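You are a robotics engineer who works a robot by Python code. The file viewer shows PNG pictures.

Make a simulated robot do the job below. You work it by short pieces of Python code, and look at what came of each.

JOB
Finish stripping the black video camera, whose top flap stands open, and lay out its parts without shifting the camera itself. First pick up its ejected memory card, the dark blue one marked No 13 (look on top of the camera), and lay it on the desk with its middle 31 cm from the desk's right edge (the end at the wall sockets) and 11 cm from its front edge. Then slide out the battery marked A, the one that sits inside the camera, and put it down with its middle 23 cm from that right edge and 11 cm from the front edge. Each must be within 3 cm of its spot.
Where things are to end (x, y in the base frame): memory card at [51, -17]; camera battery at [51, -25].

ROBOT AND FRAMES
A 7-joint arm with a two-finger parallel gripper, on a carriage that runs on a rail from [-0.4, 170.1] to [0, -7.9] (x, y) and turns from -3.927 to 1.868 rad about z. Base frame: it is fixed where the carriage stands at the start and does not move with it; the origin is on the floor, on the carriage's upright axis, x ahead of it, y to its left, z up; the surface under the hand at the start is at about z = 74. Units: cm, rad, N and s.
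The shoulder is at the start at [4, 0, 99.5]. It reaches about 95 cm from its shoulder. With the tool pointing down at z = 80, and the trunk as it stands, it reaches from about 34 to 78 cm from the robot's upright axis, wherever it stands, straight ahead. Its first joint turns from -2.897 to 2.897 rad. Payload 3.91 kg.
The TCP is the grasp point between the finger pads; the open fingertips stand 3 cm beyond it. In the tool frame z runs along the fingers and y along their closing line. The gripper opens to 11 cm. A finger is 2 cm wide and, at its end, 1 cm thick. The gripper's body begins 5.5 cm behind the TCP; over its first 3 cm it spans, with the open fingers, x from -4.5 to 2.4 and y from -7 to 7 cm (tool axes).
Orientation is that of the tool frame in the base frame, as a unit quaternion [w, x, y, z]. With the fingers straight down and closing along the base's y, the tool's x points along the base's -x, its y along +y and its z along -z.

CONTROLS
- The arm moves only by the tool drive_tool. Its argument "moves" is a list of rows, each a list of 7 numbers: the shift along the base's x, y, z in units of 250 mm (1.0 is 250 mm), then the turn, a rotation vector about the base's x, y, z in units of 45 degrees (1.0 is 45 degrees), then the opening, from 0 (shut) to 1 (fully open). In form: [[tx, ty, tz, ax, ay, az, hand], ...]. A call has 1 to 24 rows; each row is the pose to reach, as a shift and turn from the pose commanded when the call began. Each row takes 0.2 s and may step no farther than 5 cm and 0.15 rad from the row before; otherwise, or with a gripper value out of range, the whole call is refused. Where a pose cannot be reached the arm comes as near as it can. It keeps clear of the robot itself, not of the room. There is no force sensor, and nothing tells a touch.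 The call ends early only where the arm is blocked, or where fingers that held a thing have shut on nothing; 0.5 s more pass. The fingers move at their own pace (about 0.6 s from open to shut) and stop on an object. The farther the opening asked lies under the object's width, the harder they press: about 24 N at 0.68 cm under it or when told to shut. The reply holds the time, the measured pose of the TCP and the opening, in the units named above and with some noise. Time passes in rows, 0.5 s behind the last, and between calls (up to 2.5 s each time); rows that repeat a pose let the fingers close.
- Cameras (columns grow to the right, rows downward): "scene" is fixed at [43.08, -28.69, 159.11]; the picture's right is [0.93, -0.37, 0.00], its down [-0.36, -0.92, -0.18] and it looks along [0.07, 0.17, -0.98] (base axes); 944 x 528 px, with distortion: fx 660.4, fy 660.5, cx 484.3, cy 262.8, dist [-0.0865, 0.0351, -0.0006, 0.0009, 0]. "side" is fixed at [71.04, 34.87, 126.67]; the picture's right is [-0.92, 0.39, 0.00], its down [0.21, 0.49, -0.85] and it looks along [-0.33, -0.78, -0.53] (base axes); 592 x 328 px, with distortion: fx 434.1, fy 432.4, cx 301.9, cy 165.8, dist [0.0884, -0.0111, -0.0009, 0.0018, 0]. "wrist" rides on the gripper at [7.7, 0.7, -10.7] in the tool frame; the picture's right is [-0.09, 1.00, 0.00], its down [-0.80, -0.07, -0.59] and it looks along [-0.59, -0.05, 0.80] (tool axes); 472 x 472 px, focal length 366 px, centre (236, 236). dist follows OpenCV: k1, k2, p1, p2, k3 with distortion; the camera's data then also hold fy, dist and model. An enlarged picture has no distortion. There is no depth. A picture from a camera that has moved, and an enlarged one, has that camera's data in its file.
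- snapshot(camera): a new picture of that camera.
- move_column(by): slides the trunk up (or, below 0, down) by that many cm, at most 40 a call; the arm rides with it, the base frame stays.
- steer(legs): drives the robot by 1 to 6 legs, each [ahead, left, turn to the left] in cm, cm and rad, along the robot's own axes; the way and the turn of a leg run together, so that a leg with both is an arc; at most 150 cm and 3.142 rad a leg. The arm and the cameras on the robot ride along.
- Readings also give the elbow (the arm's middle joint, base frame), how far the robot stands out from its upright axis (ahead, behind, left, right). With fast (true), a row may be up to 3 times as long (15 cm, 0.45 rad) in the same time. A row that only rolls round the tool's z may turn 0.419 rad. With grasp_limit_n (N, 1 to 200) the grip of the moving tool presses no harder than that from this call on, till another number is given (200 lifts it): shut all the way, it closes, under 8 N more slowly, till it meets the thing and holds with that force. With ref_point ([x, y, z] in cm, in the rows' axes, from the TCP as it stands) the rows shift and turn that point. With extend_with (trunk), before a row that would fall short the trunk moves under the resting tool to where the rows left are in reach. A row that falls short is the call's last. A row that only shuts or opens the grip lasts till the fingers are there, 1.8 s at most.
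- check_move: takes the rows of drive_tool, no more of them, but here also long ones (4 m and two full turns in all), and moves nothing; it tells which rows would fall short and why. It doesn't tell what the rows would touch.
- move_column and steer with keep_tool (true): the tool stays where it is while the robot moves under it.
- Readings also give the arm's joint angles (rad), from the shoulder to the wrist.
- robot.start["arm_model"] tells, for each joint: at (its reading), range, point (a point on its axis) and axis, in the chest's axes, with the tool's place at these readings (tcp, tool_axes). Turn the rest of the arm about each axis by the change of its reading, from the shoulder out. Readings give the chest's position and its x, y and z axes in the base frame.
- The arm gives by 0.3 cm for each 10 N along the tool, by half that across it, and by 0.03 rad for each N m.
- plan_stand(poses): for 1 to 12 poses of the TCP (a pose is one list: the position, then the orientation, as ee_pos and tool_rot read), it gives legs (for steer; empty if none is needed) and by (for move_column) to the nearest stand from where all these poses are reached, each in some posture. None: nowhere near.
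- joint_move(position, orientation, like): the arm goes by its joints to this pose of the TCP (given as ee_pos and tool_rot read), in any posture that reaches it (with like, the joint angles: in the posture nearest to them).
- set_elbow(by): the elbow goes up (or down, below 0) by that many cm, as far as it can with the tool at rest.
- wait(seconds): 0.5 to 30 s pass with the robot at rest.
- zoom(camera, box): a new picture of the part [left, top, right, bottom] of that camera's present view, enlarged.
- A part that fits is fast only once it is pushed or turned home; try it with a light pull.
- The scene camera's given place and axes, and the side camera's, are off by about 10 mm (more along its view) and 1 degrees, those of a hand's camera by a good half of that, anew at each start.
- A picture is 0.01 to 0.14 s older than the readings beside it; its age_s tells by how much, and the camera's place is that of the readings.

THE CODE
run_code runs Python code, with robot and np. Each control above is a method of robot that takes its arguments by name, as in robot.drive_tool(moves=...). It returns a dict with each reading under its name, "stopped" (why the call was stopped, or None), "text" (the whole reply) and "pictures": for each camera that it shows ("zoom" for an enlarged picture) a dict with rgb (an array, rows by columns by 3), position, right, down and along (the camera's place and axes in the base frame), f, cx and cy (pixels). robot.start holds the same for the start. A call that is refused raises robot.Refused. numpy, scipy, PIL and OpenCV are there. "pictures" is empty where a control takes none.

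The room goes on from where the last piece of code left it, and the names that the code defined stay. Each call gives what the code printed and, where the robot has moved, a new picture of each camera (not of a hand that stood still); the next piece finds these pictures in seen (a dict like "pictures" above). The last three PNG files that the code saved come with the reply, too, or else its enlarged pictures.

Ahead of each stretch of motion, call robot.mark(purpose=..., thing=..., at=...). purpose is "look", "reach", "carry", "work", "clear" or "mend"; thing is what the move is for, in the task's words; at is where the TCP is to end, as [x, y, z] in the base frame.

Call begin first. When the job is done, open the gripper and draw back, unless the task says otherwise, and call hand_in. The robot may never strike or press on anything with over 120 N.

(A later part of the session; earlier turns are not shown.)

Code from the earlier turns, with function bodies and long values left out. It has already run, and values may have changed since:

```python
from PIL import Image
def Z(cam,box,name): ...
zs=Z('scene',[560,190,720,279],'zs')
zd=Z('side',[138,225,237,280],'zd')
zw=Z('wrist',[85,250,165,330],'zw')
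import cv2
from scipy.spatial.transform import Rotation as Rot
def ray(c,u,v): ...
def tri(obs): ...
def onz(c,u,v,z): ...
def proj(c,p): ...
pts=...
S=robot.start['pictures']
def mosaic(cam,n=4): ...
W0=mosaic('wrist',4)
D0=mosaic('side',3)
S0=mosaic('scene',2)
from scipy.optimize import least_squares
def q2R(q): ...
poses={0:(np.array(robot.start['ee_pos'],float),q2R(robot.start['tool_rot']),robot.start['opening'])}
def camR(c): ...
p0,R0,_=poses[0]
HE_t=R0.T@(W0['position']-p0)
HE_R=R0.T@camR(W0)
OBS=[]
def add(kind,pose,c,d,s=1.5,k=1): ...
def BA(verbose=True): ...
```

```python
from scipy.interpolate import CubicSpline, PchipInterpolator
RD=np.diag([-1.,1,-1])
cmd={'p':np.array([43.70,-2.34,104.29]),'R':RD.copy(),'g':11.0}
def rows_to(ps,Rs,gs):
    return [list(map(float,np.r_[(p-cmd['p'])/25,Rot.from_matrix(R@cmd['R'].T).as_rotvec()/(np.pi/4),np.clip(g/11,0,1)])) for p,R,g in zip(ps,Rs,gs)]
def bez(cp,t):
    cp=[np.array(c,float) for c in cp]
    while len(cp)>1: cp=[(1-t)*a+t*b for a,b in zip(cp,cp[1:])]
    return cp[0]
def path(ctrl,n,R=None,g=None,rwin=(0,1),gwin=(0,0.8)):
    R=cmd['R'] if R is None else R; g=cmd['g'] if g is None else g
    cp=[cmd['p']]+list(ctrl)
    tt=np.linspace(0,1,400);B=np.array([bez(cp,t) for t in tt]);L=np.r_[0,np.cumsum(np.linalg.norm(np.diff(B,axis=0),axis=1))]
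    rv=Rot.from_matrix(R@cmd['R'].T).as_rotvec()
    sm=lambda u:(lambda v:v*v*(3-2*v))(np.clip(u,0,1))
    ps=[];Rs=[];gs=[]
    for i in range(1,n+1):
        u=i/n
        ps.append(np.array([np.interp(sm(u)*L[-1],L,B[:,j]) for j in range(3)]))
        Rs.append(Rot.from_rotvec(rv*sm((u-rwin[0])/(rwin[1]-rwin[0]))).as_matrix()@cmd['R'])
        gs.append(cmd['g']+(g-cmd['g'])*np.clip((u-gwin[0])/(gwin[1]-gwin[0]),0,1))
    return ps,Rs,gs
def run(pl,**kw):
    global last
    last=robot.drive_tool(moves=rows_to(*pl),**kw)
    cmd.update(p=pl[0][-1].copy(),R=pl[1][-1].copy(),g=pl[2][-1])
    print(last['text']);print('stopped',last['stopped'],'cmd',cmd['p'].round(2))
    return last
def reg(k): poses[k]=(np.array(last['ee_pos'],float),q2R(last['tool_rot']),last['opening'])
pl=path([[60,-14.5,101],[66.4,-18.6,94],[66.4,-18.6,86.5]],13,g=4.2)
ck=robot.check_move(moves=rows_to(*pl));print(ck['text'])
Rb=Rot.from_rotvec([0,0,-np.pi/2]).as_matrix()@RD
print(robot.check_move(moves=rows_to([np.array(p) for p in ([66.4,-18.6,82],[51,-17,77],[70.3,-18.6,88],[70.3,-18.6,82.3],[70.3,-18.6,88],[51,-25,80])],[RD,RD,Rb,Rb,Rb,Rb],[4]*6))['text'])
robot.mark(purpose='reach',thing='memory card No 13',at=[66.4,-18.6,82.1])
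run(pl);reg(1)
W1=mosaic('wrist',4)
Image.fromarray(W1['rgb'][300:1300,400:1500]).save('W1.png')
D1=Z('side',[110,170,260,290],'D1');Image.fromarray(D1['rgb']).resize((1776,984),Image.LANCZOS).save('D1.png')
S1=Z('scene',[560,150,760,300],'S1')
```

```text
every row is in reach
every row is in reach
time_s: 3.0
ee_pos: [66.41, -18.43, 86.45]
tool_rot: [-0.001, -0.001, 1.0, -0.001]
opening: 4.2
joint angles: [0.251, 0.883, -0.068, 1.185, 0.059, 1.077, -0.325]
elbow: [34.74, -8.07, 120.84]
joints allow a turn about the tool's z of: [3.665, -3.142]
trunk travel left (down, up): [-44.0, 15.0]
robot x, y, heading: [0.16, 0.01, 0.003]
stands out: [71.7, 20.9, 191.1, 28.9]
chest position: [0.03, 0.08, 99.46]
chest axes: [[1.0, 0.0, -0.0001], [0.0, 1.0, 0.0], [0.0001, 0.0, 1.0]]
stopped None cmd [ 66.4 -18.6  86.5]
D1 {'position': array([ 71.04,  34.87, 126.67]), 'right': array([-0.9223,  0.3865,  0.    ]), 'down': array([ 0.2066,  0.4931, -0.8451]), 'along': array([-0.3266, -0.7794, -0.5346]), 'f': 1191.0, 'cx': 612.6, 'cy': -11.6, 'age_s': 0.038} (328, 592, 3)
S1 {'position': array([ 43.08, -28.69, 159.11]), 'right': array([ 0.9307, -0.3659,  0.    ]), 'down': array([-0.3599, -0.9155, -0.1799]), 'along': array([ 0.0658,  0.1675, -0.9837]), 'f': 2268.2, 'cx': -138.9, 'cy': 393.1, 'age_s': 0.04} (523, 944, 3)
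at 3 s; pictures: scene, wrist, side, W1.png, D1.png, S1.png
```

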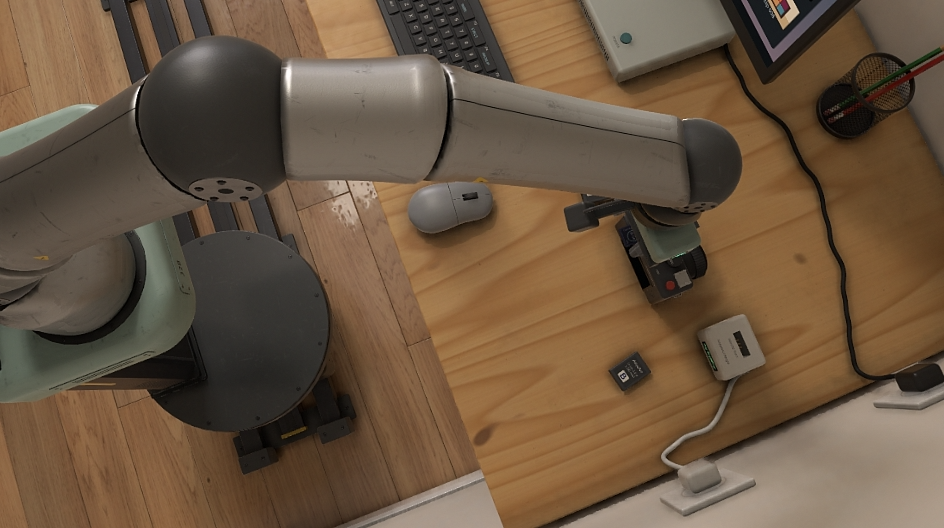

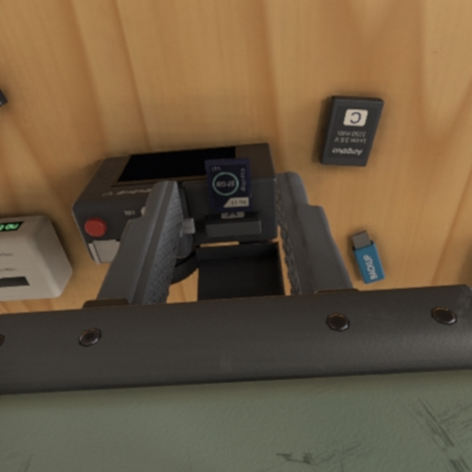

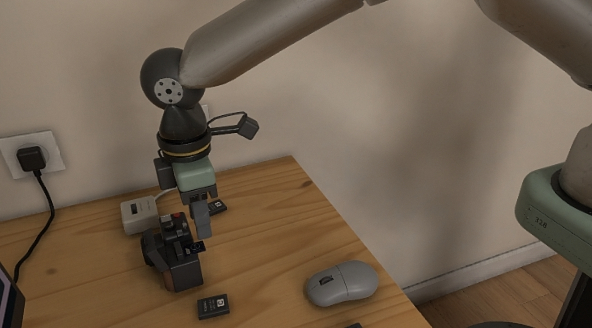

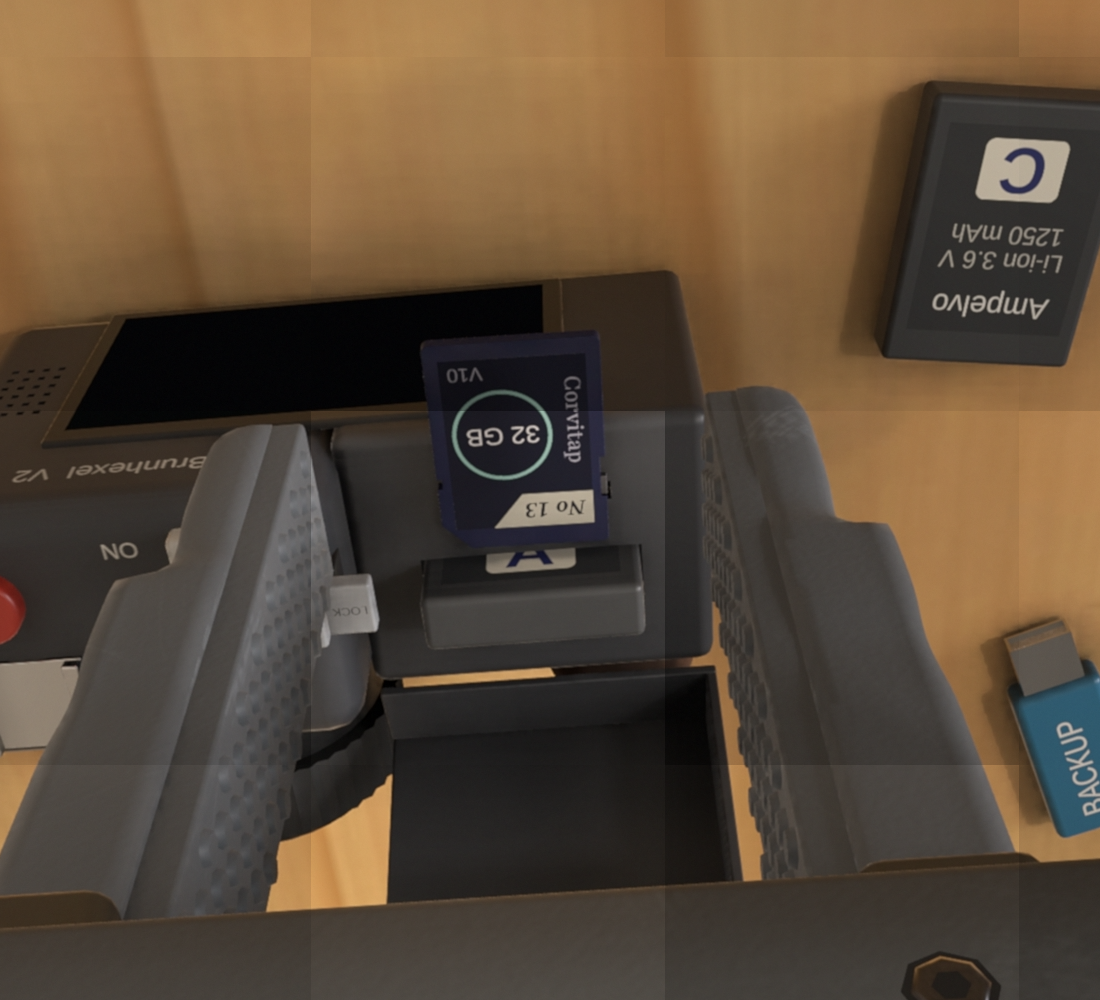

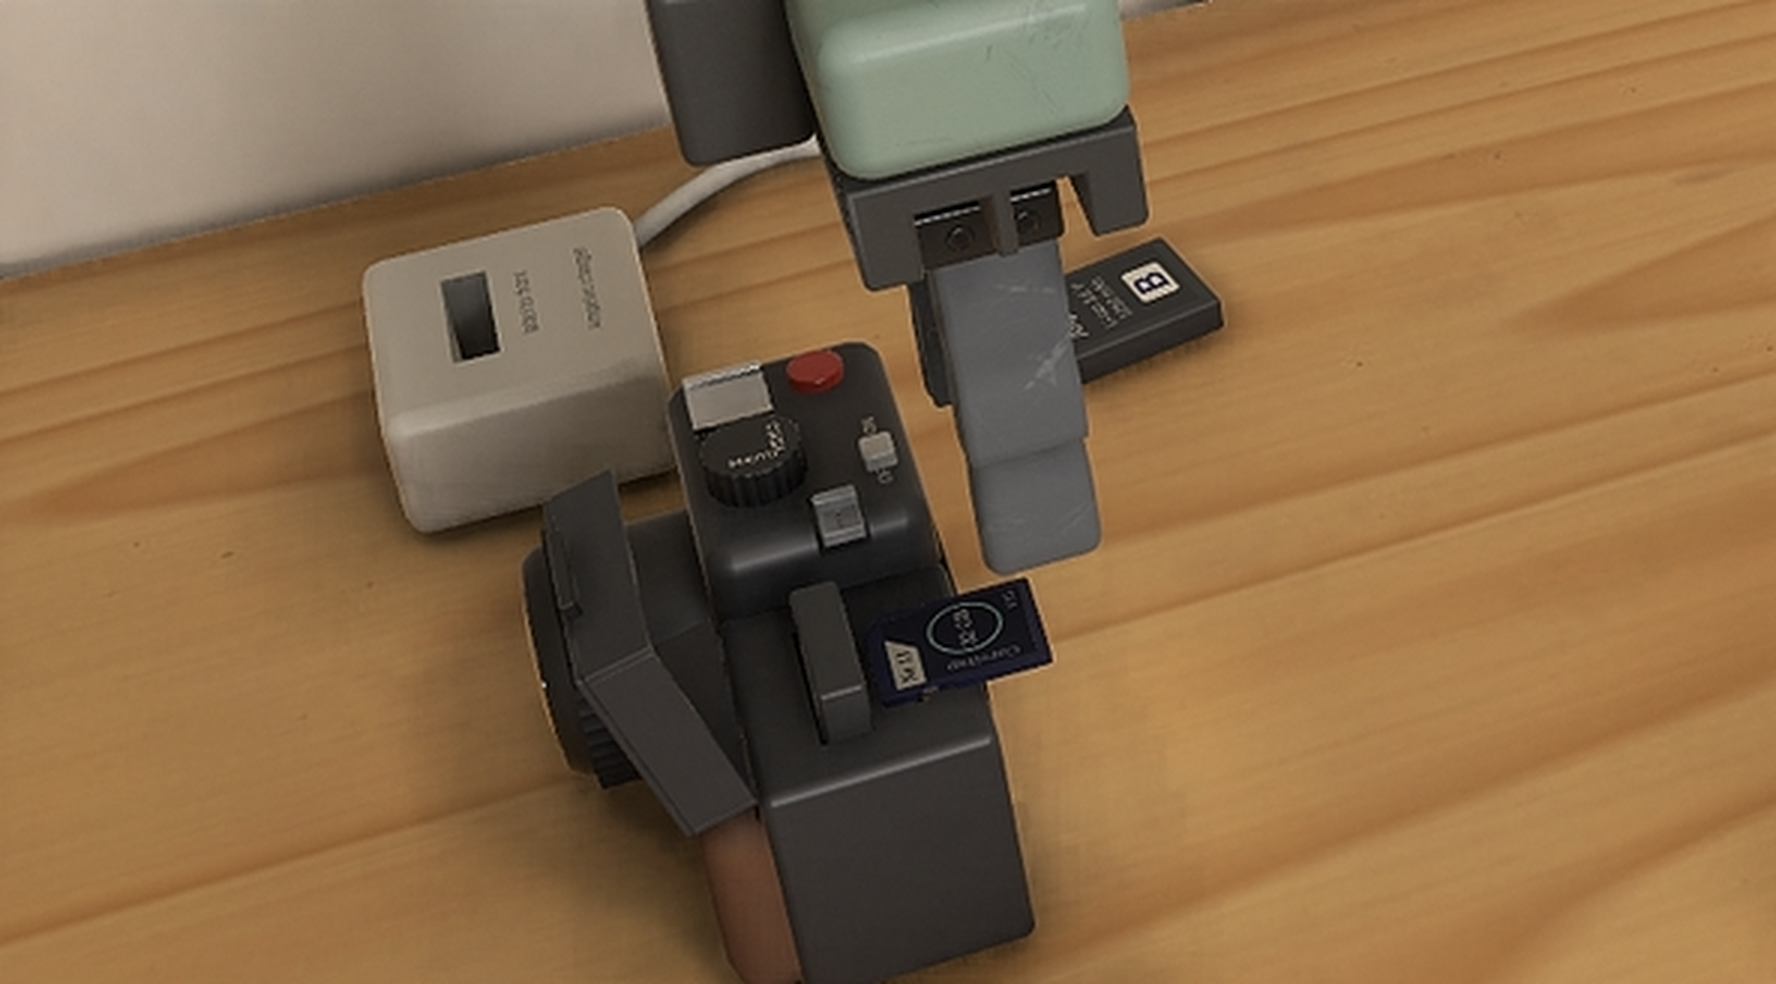

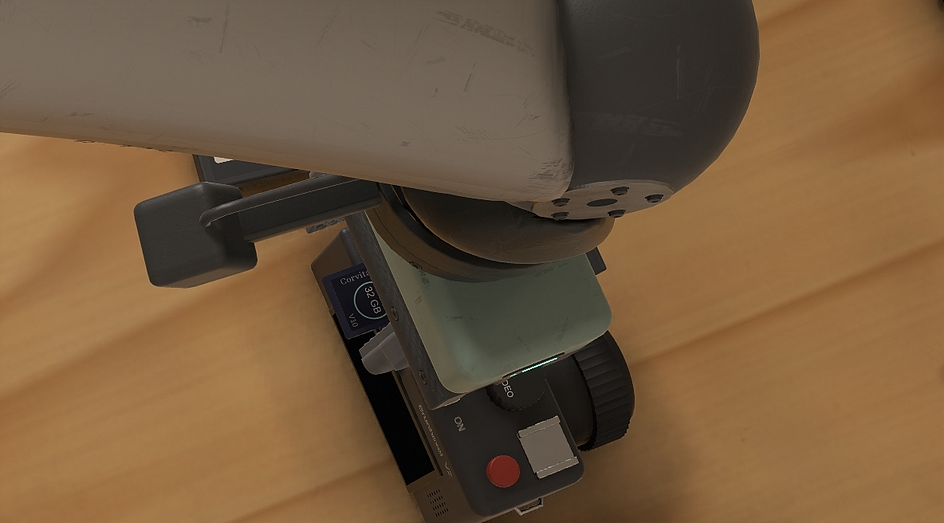

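```python
off=lambda d,ox,oy:{k:(u+ox,v+oy) for k,(u,v) in d.items()}
add('wrist',1,W1,off({'circ':(502,435),'cV10':(421,347),'cCorv':(599,337),'cNo':(609,539),'C':(1023,170),'F-+':(303,424),'F++':(706,393),'l1':(496,528),'l2':(594,523),'scrB':(542,285),'A-':(486,572),'A+':(576,567)},400,300),2.5)
add('scene',0,zs,{'l1':(493,252),'l2':(467,194),'scrB':(357,292)},3)
OBS.pop()
add('side',0,zd,{'l1':(561,277),'l2':(580,348)},3,2)
add('wrist',0,zw,{'l1':(466,473),'l2':(590,467),'scrB':(594,88),'A-':(459,526),'A+':(571,520)},4,2)
add('scene',1,S1,{'F-+':(360,350)},4)
T,C,P=BA()
def fixed(kind,c,k=None):
    o,M=(T[k][0]+T[k][1]@C['he'][0],T[k][1]@C['he'][1]) if kind=='wrist' else C[kind]
    d=dict(c);d.update(position=o,right=M[:,0],down=M[:,1],along=M[:,2]);return d
fs,fd,fw,f1=fixed('scene',zs),fixed('side',zd),fixed('wrist',zw,0),fixed('wrist',W1,1)
for k,w in {'bat +y back':(638,587),'bat -y back':(425,598),'bat +y front':(641,631),'bat -y front':(431,646)}.items():
    a,b,c=pts[k];print(k,tri([(fs,*a),(fd,b[0]/2,b[1]/2),(fw,c[0]/2,c[1]/2),(f1,w[0]+400,w[1]+300)]))
print('cam bottom back',[onz(f1,u+400,v+300,74.05) for u,v in [(660,271),(575,277),(60,325)]])
print('deck',[onz(f1,u+400,v+300,P['l1'][2]-0.21) for u,v in [(335,440),(378,675),(705,650),(421,562),(641,545),(385,685),(715,668)]])
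zz=Z('side',[165,232,215,260],'zz');Image.fromarray(np.clip((zz['rgb']/255.)**0.6*255,0,255).astype(np.uint8)).resize((1776,984),Image.LANCZOS).save('zz.png')
zw1=Z('wrist',[190,150,270,230],'zw1');Image.fromarray(np.clip((zw1['rgb']/255.)**0.6*255,0,255).astype(np.uint8)).resize((944,944),Image.LANCZOS).save('zw1.png')
```

```text
cost 8.850346661600701
scene [-0.013  0.178 -0.636 -0.004 -0.015  0.004] 
side [ 0.624 -0.006 -0.029 -0.003 -0.014 -0.003] 
he [ 0.318  0.198 -0.376 -0.011  0.008 -0.006] 
w,desk,op [ 0.942 73.945  0.06 ] [0.01 0.19 0.02]
pose 0 [ 43.68  -2.38 104.31] [0.001 0.005 0.    0.001 0.    0.   ]
pose 1 [ 66.41 -18.44  86.45] [-0.002 -0.005  0.002 -0.    -0.     0.   ]
A+ [ 69.89 -17.85  79.84] [0.15 0.06 0.21]
A- [ 69.88 -19.16  79.83] [0.16 0.07 0.23]
B [ 60.98 -34.35  74.79] [0.12 0.13 0.23]
C [ 66.33 -10.49  74.9 ] [0.09 0.08 0.16]
cCorv [ 66.5  -17.31  79.45] [0.09 0.05 0.16]
cNo [ 69.65 -17.35  79.51] [0.11 0.06 0.16]
cV10 [ 66.43 -19.69  79.5 ] [0.09 0.06 0.17]
cam back+y top [ 67.96 -15.97  79.19] [0.1  0.07 0.17]
circ [ 67.82 -18.74  79.56] [0.1  0.06 0.17]
d_dot [ 49.35 -14.33  73.95] [0.08 0.09 0.19]
d_k1 [ 41.8  -34.81  73.95] [0.13 0.17 0.19]
d_k2 [ 89.56 -29.01  73.95] [0.21 0.15 0.19]
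kb [62.26  3.24 75.37] [0.19 0.12 0.33]
l1 [ 69.3  -18.96  79.58] [0.1  0.06 0.16]
l2 [ 69.33 -17.54  79.57] [0.1  0.06 0.15]
mouse [48.82 -5.98 77.77] [0.08 0.08 0.16]
red [ 69.22 -26.13  80.91] [0.13 0.11 0.19]
s1 [ 57.98 -48.29  89.79] [0.16 0.2  0.24]
s2 [ 66.24 -48.31  89.83] [0.18 0.19 0.23]
scrB [ 67.65 -18.12  74.73] [0.12 0.07 0.22]
sw [ 68.49 -22.91  81.05] [0.12 0.09 0.18]
bat +y back (array([ 69.95, -16.98,  80.4 ]), [0.02, 0.01, 0.02, 0.02])
bat -y back (array([ 69.93, -20.08,  80.36]), [0.1, 0.03, 0.08, 0.06])
bat +y front (array([ 70.69, -16.97,  80.43]), [0.02, 0.02, 0.03, 0.01])
bat -y front (array([ 70.73, -20.1 ,  80.38]), [0.09, 0.04, 0.04, 0.06])
cam bottom back [array([ 67.85, -16.14,  74.05]), array([ 67.84, -17.57,  74.05]), array([ 67.97, -26.43,  74.05])]
deck [array([ 67.79, -21.08,  79.37]), array([ 71.94, -21.08,  79.37]), array([ 71.89, -15.96,  79.37]), array([ 69.91, -20.14,  79.37]), array([ 69.89, -16.88,  79.37]), array([ 72.14, -21.  ,  79.37]), array([ 72.25, -15.81,  79.37])]
zz {'position': array([ 71.04,  34.87, 126.67]), 'right': array([-0.9223,  0.3865,  0.    ]), 'down': array([ 0.2066,  0.4931, -0.8451]), 'along': array([-0.3266, -0.7794, -0.5346]), 'f': 5067.7, 'cx': 1592.6, 'cy': -769.3, 'age_s': 0.038} (328, 592, 3)
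zw1 {'position': array([ 58.74, -17.87,  97.21]), 'right': array([0.0878, 0.9961, 0.0004]), 'down': array([ 0.8017, -0.0709,  0.5935]), 'along': array([ 0.5912, -0.0518, -0.8048]), 'f': 2158.8, 'cx': 271.4, 'cy': 507.4, 'age_s': 0.044} (472, 472, 3)
at 3 s; pictures: zz.png, zw1.png
```

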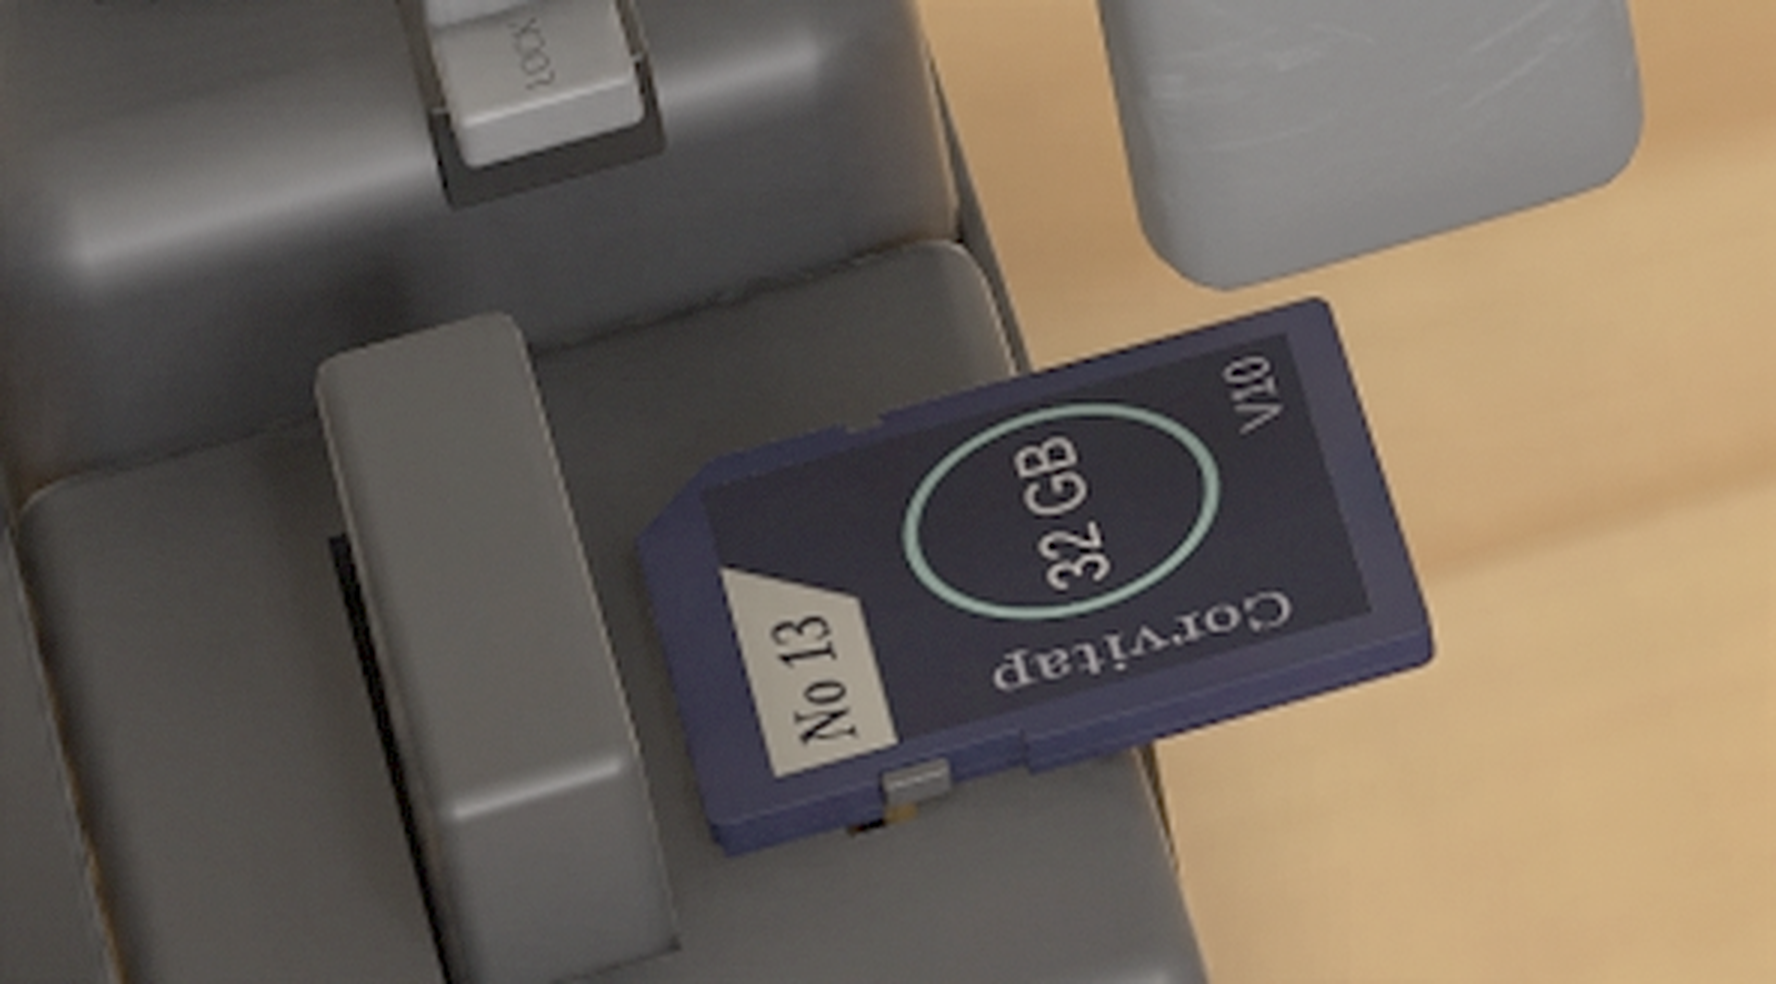

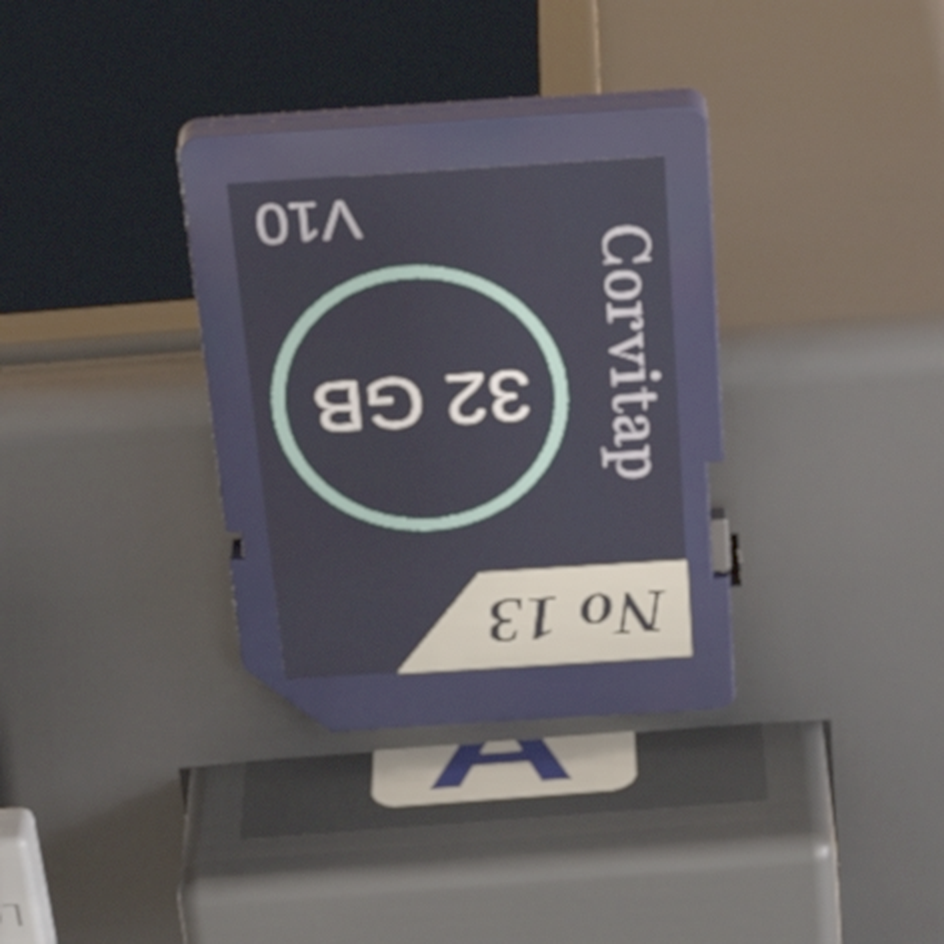

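```python
a=[robot.snapshot(camera='wrist')['pictures']['wrist'] for i in range(8)]
print(np.array([np.r_[c['position'],c['along']] for c in a]))
print(W1['position'],W1['along'],last['pictures']['wrist']['position'] if last['pictures'] else None,seen['wrist']['position'])
AM=robot.start['arm_model']
def fk(r):
    q=np.array(r['joint angles'])-AM['at'];p=np.array(AM['tcp'],float);R=np.array(AM['tool_axes']).T
    for i in range(6,-1,-1):
        M=Rot.from_rotvec(np.array(AM['axis'][i])*q[i]).as_matrix();o=np.array(AM['point'][i]);p=o+M@(p-o);R=M@R
    A=np.array(r['chest axes']).T
    return np.array(r['chest position'])+A@p
print(fk(robot.start),fk(last))
p,R,_=poses[1];print(R.T@(W1['position']-p))
```

```text
[[ 58.74   -17.87    97.21     0.5912  -0.0518  -0.8048]
 [ 58.74   -17.87    97.21     0.5912  -0.0518  -0.8048]
 [ 58.74   -17.87    97.21     0.5912  -0.0518  -0.8048]
 [ 58.74   -17.87    97.21     0.5912  -0.0518  -0.8048]
 [ 58.74   -17.87    97.21     0.5912  -0.0518  -0.8048]
 [ 58.74   -17.87    97.21     0.5912  -0.0518  -0.8048]
 [ 58.74   -17.87    97.21     0.5912  -0.0518  -0.8048]
 [ 58.74   -17.87    97.21     0.5912  -0.0518  -0.8048]]
[ 58.74 -17.87  97.21] [ 0.5912 -0.0518 -0.8048] None [ 58.74 -17.87  97.21]
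[ 43.78372083  -2.22478827 104.27777452] [ 66.4984844  -18.45260232  86.38552989]
[  7.6903919    0.55385464 -10.74575346]
at 3 s; pictures: none, as the robot has not moved
```

```python
tgt=cmd['p']+np.array([66.5,-18.50,82.22])-T[1][0]
robot.mark(purpose='reach',thing='memory card No 13',at=list(map(float,tgt)))
run(path([tgt],6,g=3.4));reg(2)
def show(z,name,k=2,gam=0.65):
    h,w=z['rgb'].shape[:2]
    Image.fromarray(np.clip((z['rgb']/255.)**gam*255,0,255).astype(np.uint8)).resize((int(w*k),int(h*k)),Image.LANCZOS).save(name+'.png')
W2=Z('wrist',[160,140,300,280],'W2');show(W2,'W2')
D2=Z('side',[160,225,230,265],'D2');show(D2,'D2')
S2=Z('scene',[560,190,720,279],'S2');show(S2,'S2',1)
```

```text
time_s: 4.5
ee_pos: [66.43, -18.63, 82.33]
tool_rot: [-0.001, -0.001, 1.0, -0.001]
opening: 3.4
joint angles: [0.255, 0.939, -0.065, 1.203, 0.061, 1.004, -0.326]
elbow: [35.77, -8.66, 118.77]
joints allow a turn about the tool's z of: [3.84, -3.142]
trunk travel left (down, up): [-44.0, 15.0]
robot x, y, heading: [0.16, 0.01, 0.003]
stands out: [71.9, 20.9, 191.1, 28.9]
chest position: [0.03, 0.08, 99.46]
chest axes: [[1.0, 0.0, -0.0001], [0.0, 1.0, 0.0], [0.0001, 0.0, 1.0]]
stopped None cmd [ 66.49 -18.66  82.27]
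W2 {'position': array([ 58.64, -18.03,  92.92]), 'right': array([0.0864, 0.9963, 0.0005]), 'down': array([ 0.8016, -0.0698,  0.5938]), 'along': array([ 0.5917, -0.0509, -0.8046]), 'f': 1233.6, 'cx': 256.2, 'cy': 323.7, 'age_s': 0.025} (472, 472, 3)
D2 {'position': array([ 71.04,  34.87, 126.67]), 'right': array([-0.9223,  0.3865,  0.    ]), 'down': array([ 0.2066,  0.4931, -0.8451]), 'along': array([-0.3266, -0.7794, -0.5346]), 'f': 3558.6, 'cx': 1165.6, 'cy': -483.4, 'age_s': 0.019} (328, 592, 3)
S2 {'position': array([ 43.08, -28.69, 159.11]), 'right': array([ 0.9307, -0.3659,  0.    ]), 'down': array([-0.3599, -0.9155, -0.1799]), 'along': array([ 0.0658,  0.1675, -0.9837]), 'f': 3836.8, 'cx': -440.2, 'cy': 427.2, 'age_s': 0.055} (523, 944, 3)
at 5 s; pictures: scene, wrist, side, W2.png, D2.png, S2.png
```

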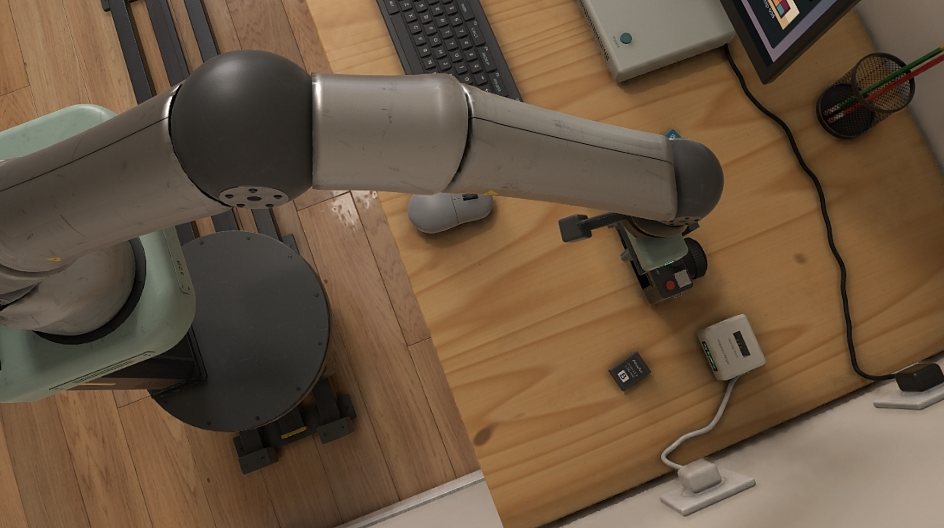

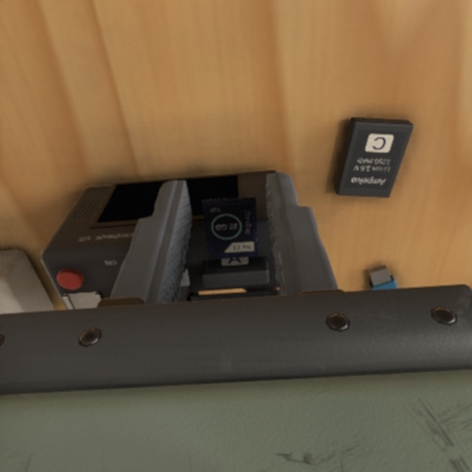

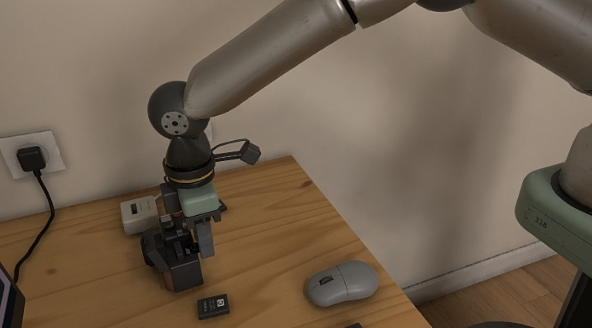

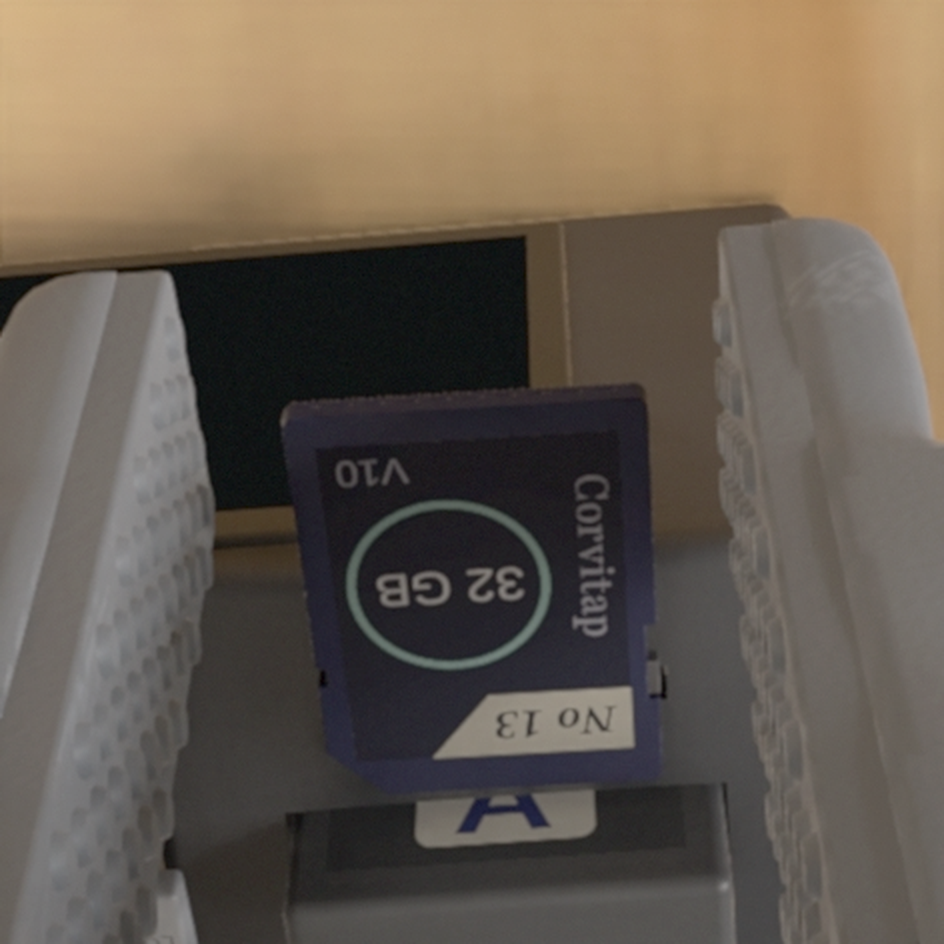

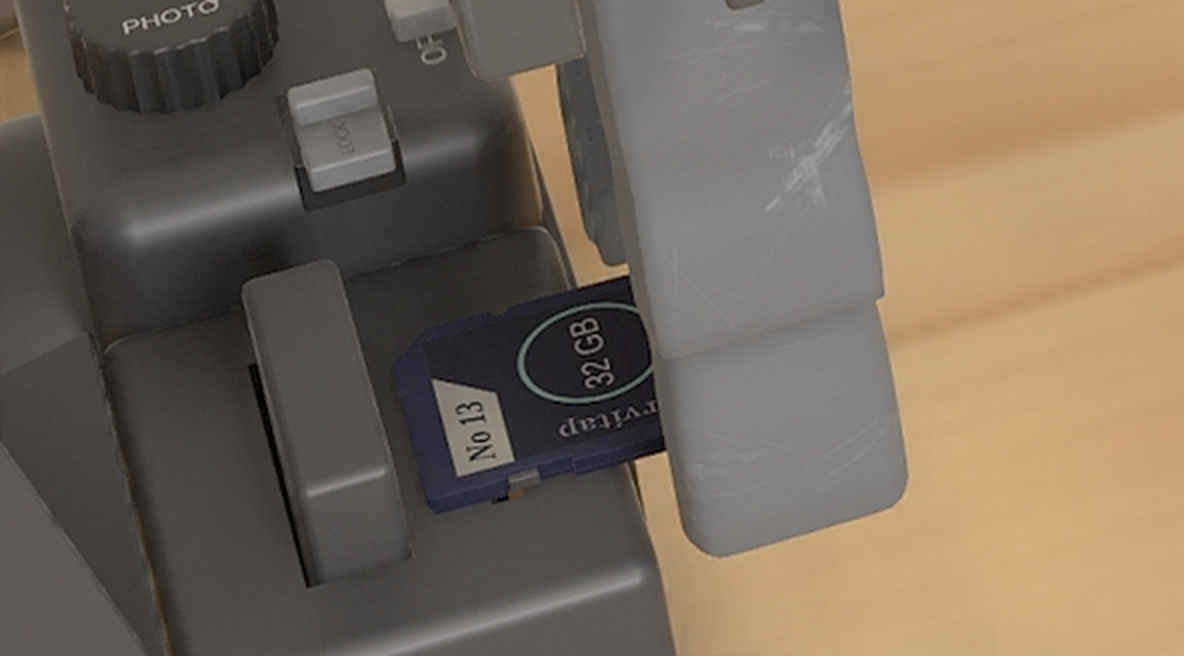

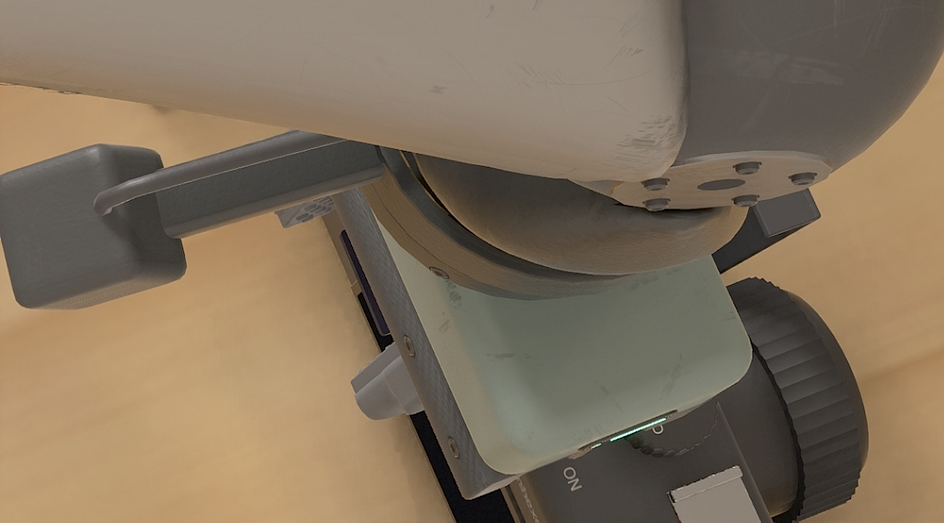

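```python
add('wrist',2,W2,{'circ':(448,585),'l1':(433,759),'l2':(635,747),'scrB':(526,237),'F-+':(170,270),'F++':(720,228),'A-':(416,845),'A+':(596,834)},4,2)
add('wrist',2,W2,{'F--':(215,520)},10,2)
add('scene',2,S2,{'F-+':(350,381)},3)
add('side',2,D2,{'F--':(606,267)},5,2)
T,C,P=BA()
for n in ['cV10','cCorv','cNo','circ','l1']: print(n,(T[2][1].T@(P[n]-T[2][0])).round(2))
```

```text
cost 11.647562592660318
scene [-0.016  0.358 -0.666 -0.006 -0.015  0.003] 
side [ 0.629 -0.066 -0.164 -0.006 -0.014 -0.005] 
he [ 0.333  0.239 -0.366 -0.009  0.007 -0.005] 
w,desk,op [ 0.948 74.091  0.061] [0.01 0.11 0.02]
pose 0 [ 43.68  -2.38 104.31] [0.003 0.002 0.003 0.001 0.    0.   ]
pose 1 [ 66.42 -18.47  86.47] [ 0.008 -0.042  0.016 -0.001 -0.    -0.   ]
pose 2 [ 66.42 -18.59  82.31] [-0.012  0.039 -0.018  0.     0.     0.   ]
A+ [ 69.84 -17.9   79.97] [0.11 0.04 0.14]
A- [ 69.81 -19.2   79.99] [0.12 0.05 0.15]
B [ 60.93 -34.36  74.97] [0.09 0.11 0.15]
C [ 66.32 -10.57  75.01] [0.06 0.06 0.1 ]
cCorv [ 66.47 -17.36  79.58] [0.06 0.05 0.09]
cNo [ 69.6  -17.4   79.63] [0.06 0.05 0.09]
cV10 [ 66.39 -19.73  79.64] [0.06 0.05 0.09]
cam back+y top [ 67.92 -16.02  79.31] [0.07 0.06 0.09]
circ [ 67.77 -18.78  79.69] [0.06 0.04 0.08]
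d_dot [ 49.35 -14.37  74.09] [0.07 0.09 0.11]
d_k1 [ 41.79 -34.79  74.09] [0.12 0.15 0.11]
d_k2 [ 89.46 -29.1   74.09] [0.12 0.14 0.11]
kb [62.28  3.15 75.42] [0.18 0.11 0.32]
l1 [ 69.26 -19.02  79.71] [0.05 0.04 0.07]
l2 [ 69.28 -17.59  79.7 ] [0.05 0.04 0.07]
mouse [48.84 -6.04 77.85] [0.07 0.08 0.12]
red [ 69.16 -26.16  81.05] [0.08 0.1  0.13]
s1 [ 57.9  -48.23  89.96] [0.13 0.15 0.19]
s2 [ 66.15 -48.26  90.01] [0.13 0.15 0.18]
scrB [ 67.63 -18.18  74.86] [0.09 0.05 0.15]
sw [ 68.44 -22.94  81.19] [0.07 0.08 0.11]
cV10 [ 0.03 -1.13  2.68]
cCorv [-0.06  1.24  2.73]
cNo [-3.19  1.19  2.67]
circ [-1.36 -0.19  2.61]
l1 [-2.85 -0.43  2.6 ]
at 5 s; pictures: none, as the robot has not moved
```

```python
run(([cmd['p']],[cmd['R']],[0.0]),grasp_limit_n=7);reg(3)
W3=Z('wrist',[160,140,300,280],'W3');show(W3,'W3')
D3=Z('side',[160,225,230,265],'D3');show(D3,'D3')
```

```text
time_s: 5.7
ee_pos: [66.43, -18.64, 82.35]
tool_rot: [-0.001, -0.001, 1.0, -0.001]
opening: 2.37
joint angles: [0.255, 0.937, -0.065, 1.203, 0.061, 1.004, -0.328]
elbow: [35.77, -8.66, 118.77]
joints allow a turn about the tool's z of: [3.84, -3.142]
trunk travel left (down, up): [-44.0, 15.0]
robot x, y, heading: [0.16, 0.01, 0.003]
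stands out: [71.9, 20.9, 191.1, 28.9]
chest position: [0.02, 0.08, 99.46]
chest axes: [[1.0, 0.0, 0.0], [0.0, 1.0, 0.0], [0.0, 0.0, 1.0]]
stopped None cmd [ 66.49 -18.66  82.27]
W3 {'position': array([ 58.63, -18.03,  92.93]), 'right': array([0.0863, 0.9963, 0.0004]), 'down': array([ 0.8014, -0.0697,  0.5941]), 'along': array([ 0.592 , -0.0509, -0.8043]), 'f': 1233.6, 'cx': 256.2, 'cy': 323.7, 'age_s': 0.029} (472, 472, 3)
D3 {'position': array([ 71.04,  34.87, 126.67]), 'right': array([-0.9223,  0.3865,  0.    ]), 'down': array([ 0.2066,  0.4931, -0.8451]), 'along': array([-0.3266, -0.7794, -0.5346]), 'f': 3558.6, 'cx': 1165.6, 'cy': -483.4, 'age_s': 0.023} (328, 592, 3)
at 6 s; pictures: scene, wrist, side, W3.png, D3.png
```

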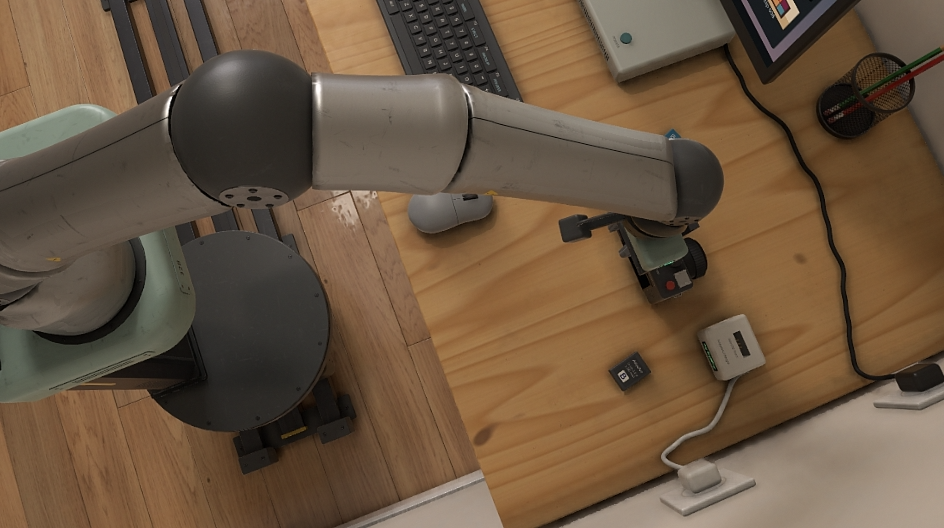

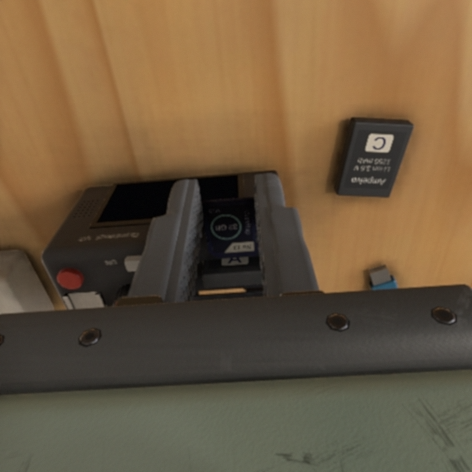

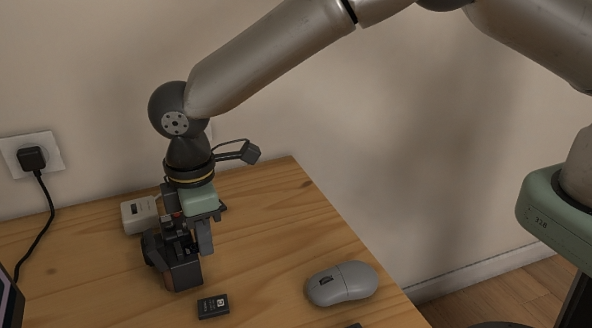

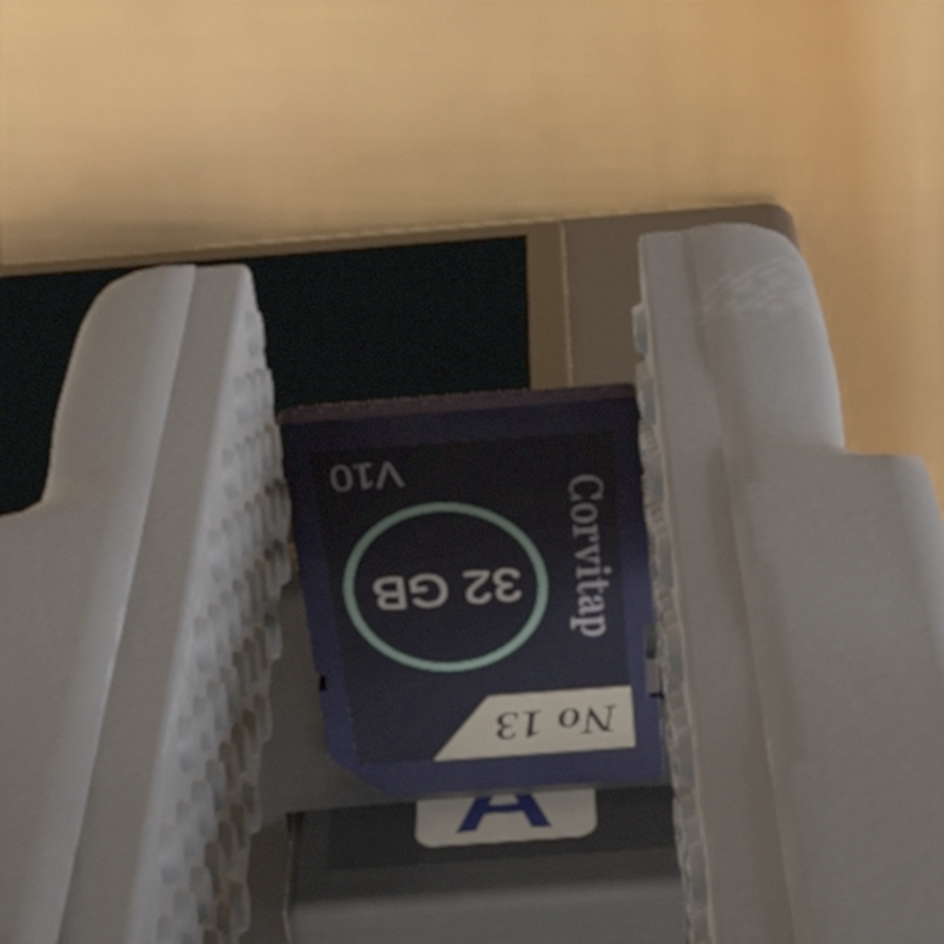

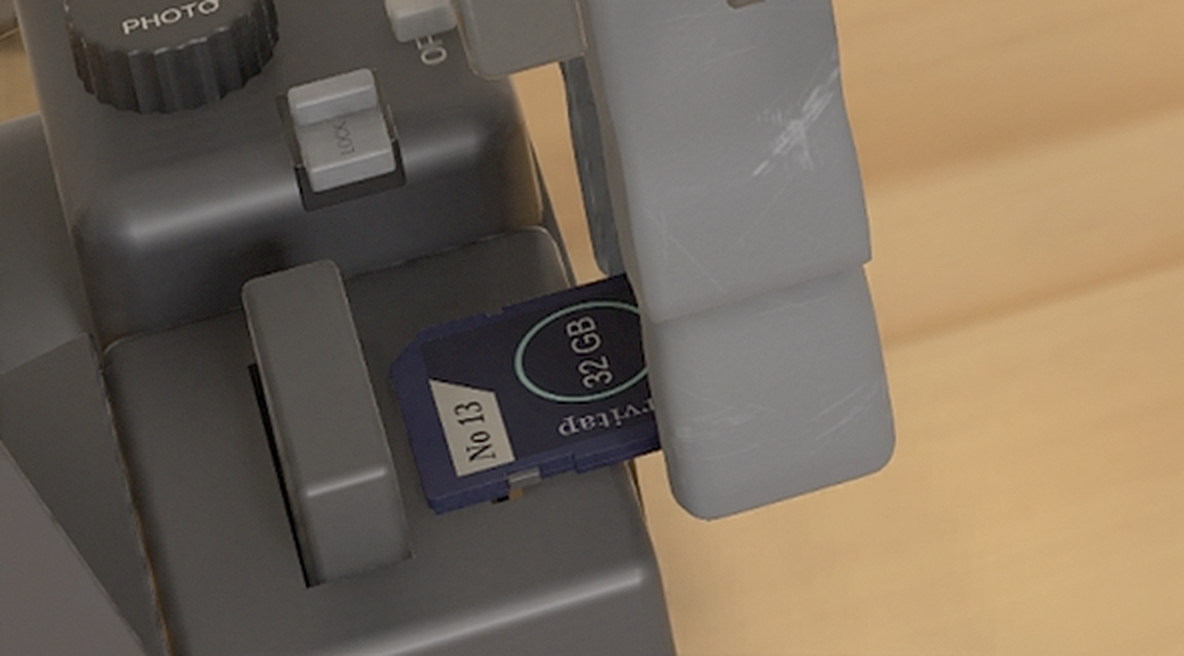

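```python
fS,fD=fixed('scene',S0),fixed('side',D0)
print('corner',onz(fD,874,465,74.05),'front',onz(fS,962,942,74.05),onz(fS,812,545,74.05))
tgt=np.array([49.42,-17.03,77.12])
robot.mark(purpose='carry',thing='memory card No 13',at=list(map(float,tgt)))
run(path([cmd['p']+[-0.8,0,4.5],[50,-17.03,85],tgt],14));reg(4)
W4=Z('wrist',[160,140,300,280],'W4');show(W4,'W4')
u,v=proj(S['side'],[50,-17,75.5]);D4=Z('side',[u-35,v-20,u+35,v+20],'D4');show(D4,'D4')
S4=Z('scene',[560,190,720,279],'S4');show(S4,'S4',1.5)
```

```text
corner [ 40.38 -47.27  74.05] front [ 40.14 -38.49  74.05] [ 40.06 -11.95  74.05]
time_s: 9.0
ee_pos: [49.37, -16.93, 76.96]
tool_rot: [-0.001, -0.001, 1.0, -0.001]
opening: 2.37
joint angles: [0.314, 0.681, -0.054, 1.927, 0.066, 0.538, -0.414]
elbow: [29.86, -8.55, 126.67]
joints allow a turn about the tool's z of: [4.189, -3.491]
trunk travel left (down, up): [-44.0, 15.0]
robot x, y, heading: [0.16, 0.01, 0.003]
stands out: [55.2, 20.9, 191.1, 28.9]
chest position: [0.02, 0.08, 99.46]
chest axes: [[1.0, 0.0, 0.0], [0.0, 1.0, 0.0], [0.0, 0.0, 1.0]]
stopped None cmd [ 49.42 -17.03  77.12]
W4 {'position': array([ 41.54, -16.3 ,  87.93]), 'right': array([ 0.086 ,  0.9963, -0.0013]), 'down': array([ 0.8009, -0.0683,  0.5948]), 'along': array([ 0.5924, -0.0522, -0.8039]), 'f': 1233.6, 'cx': 256.2, 'cy': 323.7, 'age_s': 0.021} (472, 472, 3)
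D4 {'position': array([ 71.04,  34.87, 126.67]), 'right': array([-0.9223,  0.3865,  0.    ]), 'down': array([ 0.2066,  0.4931, -0.8451]), 'along': array([-0.3266, -0.7794, -0.5346]), 'f': 3573.0, 'cx': 326.4, 'cy': -472.8, 'age_s': 0.049} (328, 592, 3)
S4 {'position': array([ 43.08, -28.69, 159.11]), 'right': array([ 0.9307, -0.3659,  0.    ]), 'down': array([-0.3599, -0.9155, -0.1799]), 'along': array([ 0.0658,  0.1675, -0.9837]), 'f': 3836.8, 'cx': -440.2, 'cy': 427.2, 'age_s': 0.051} (523, 944, 3)
at 9 s; pictures: scene, wrist, side, W4.png, D4.png, S4.png
```

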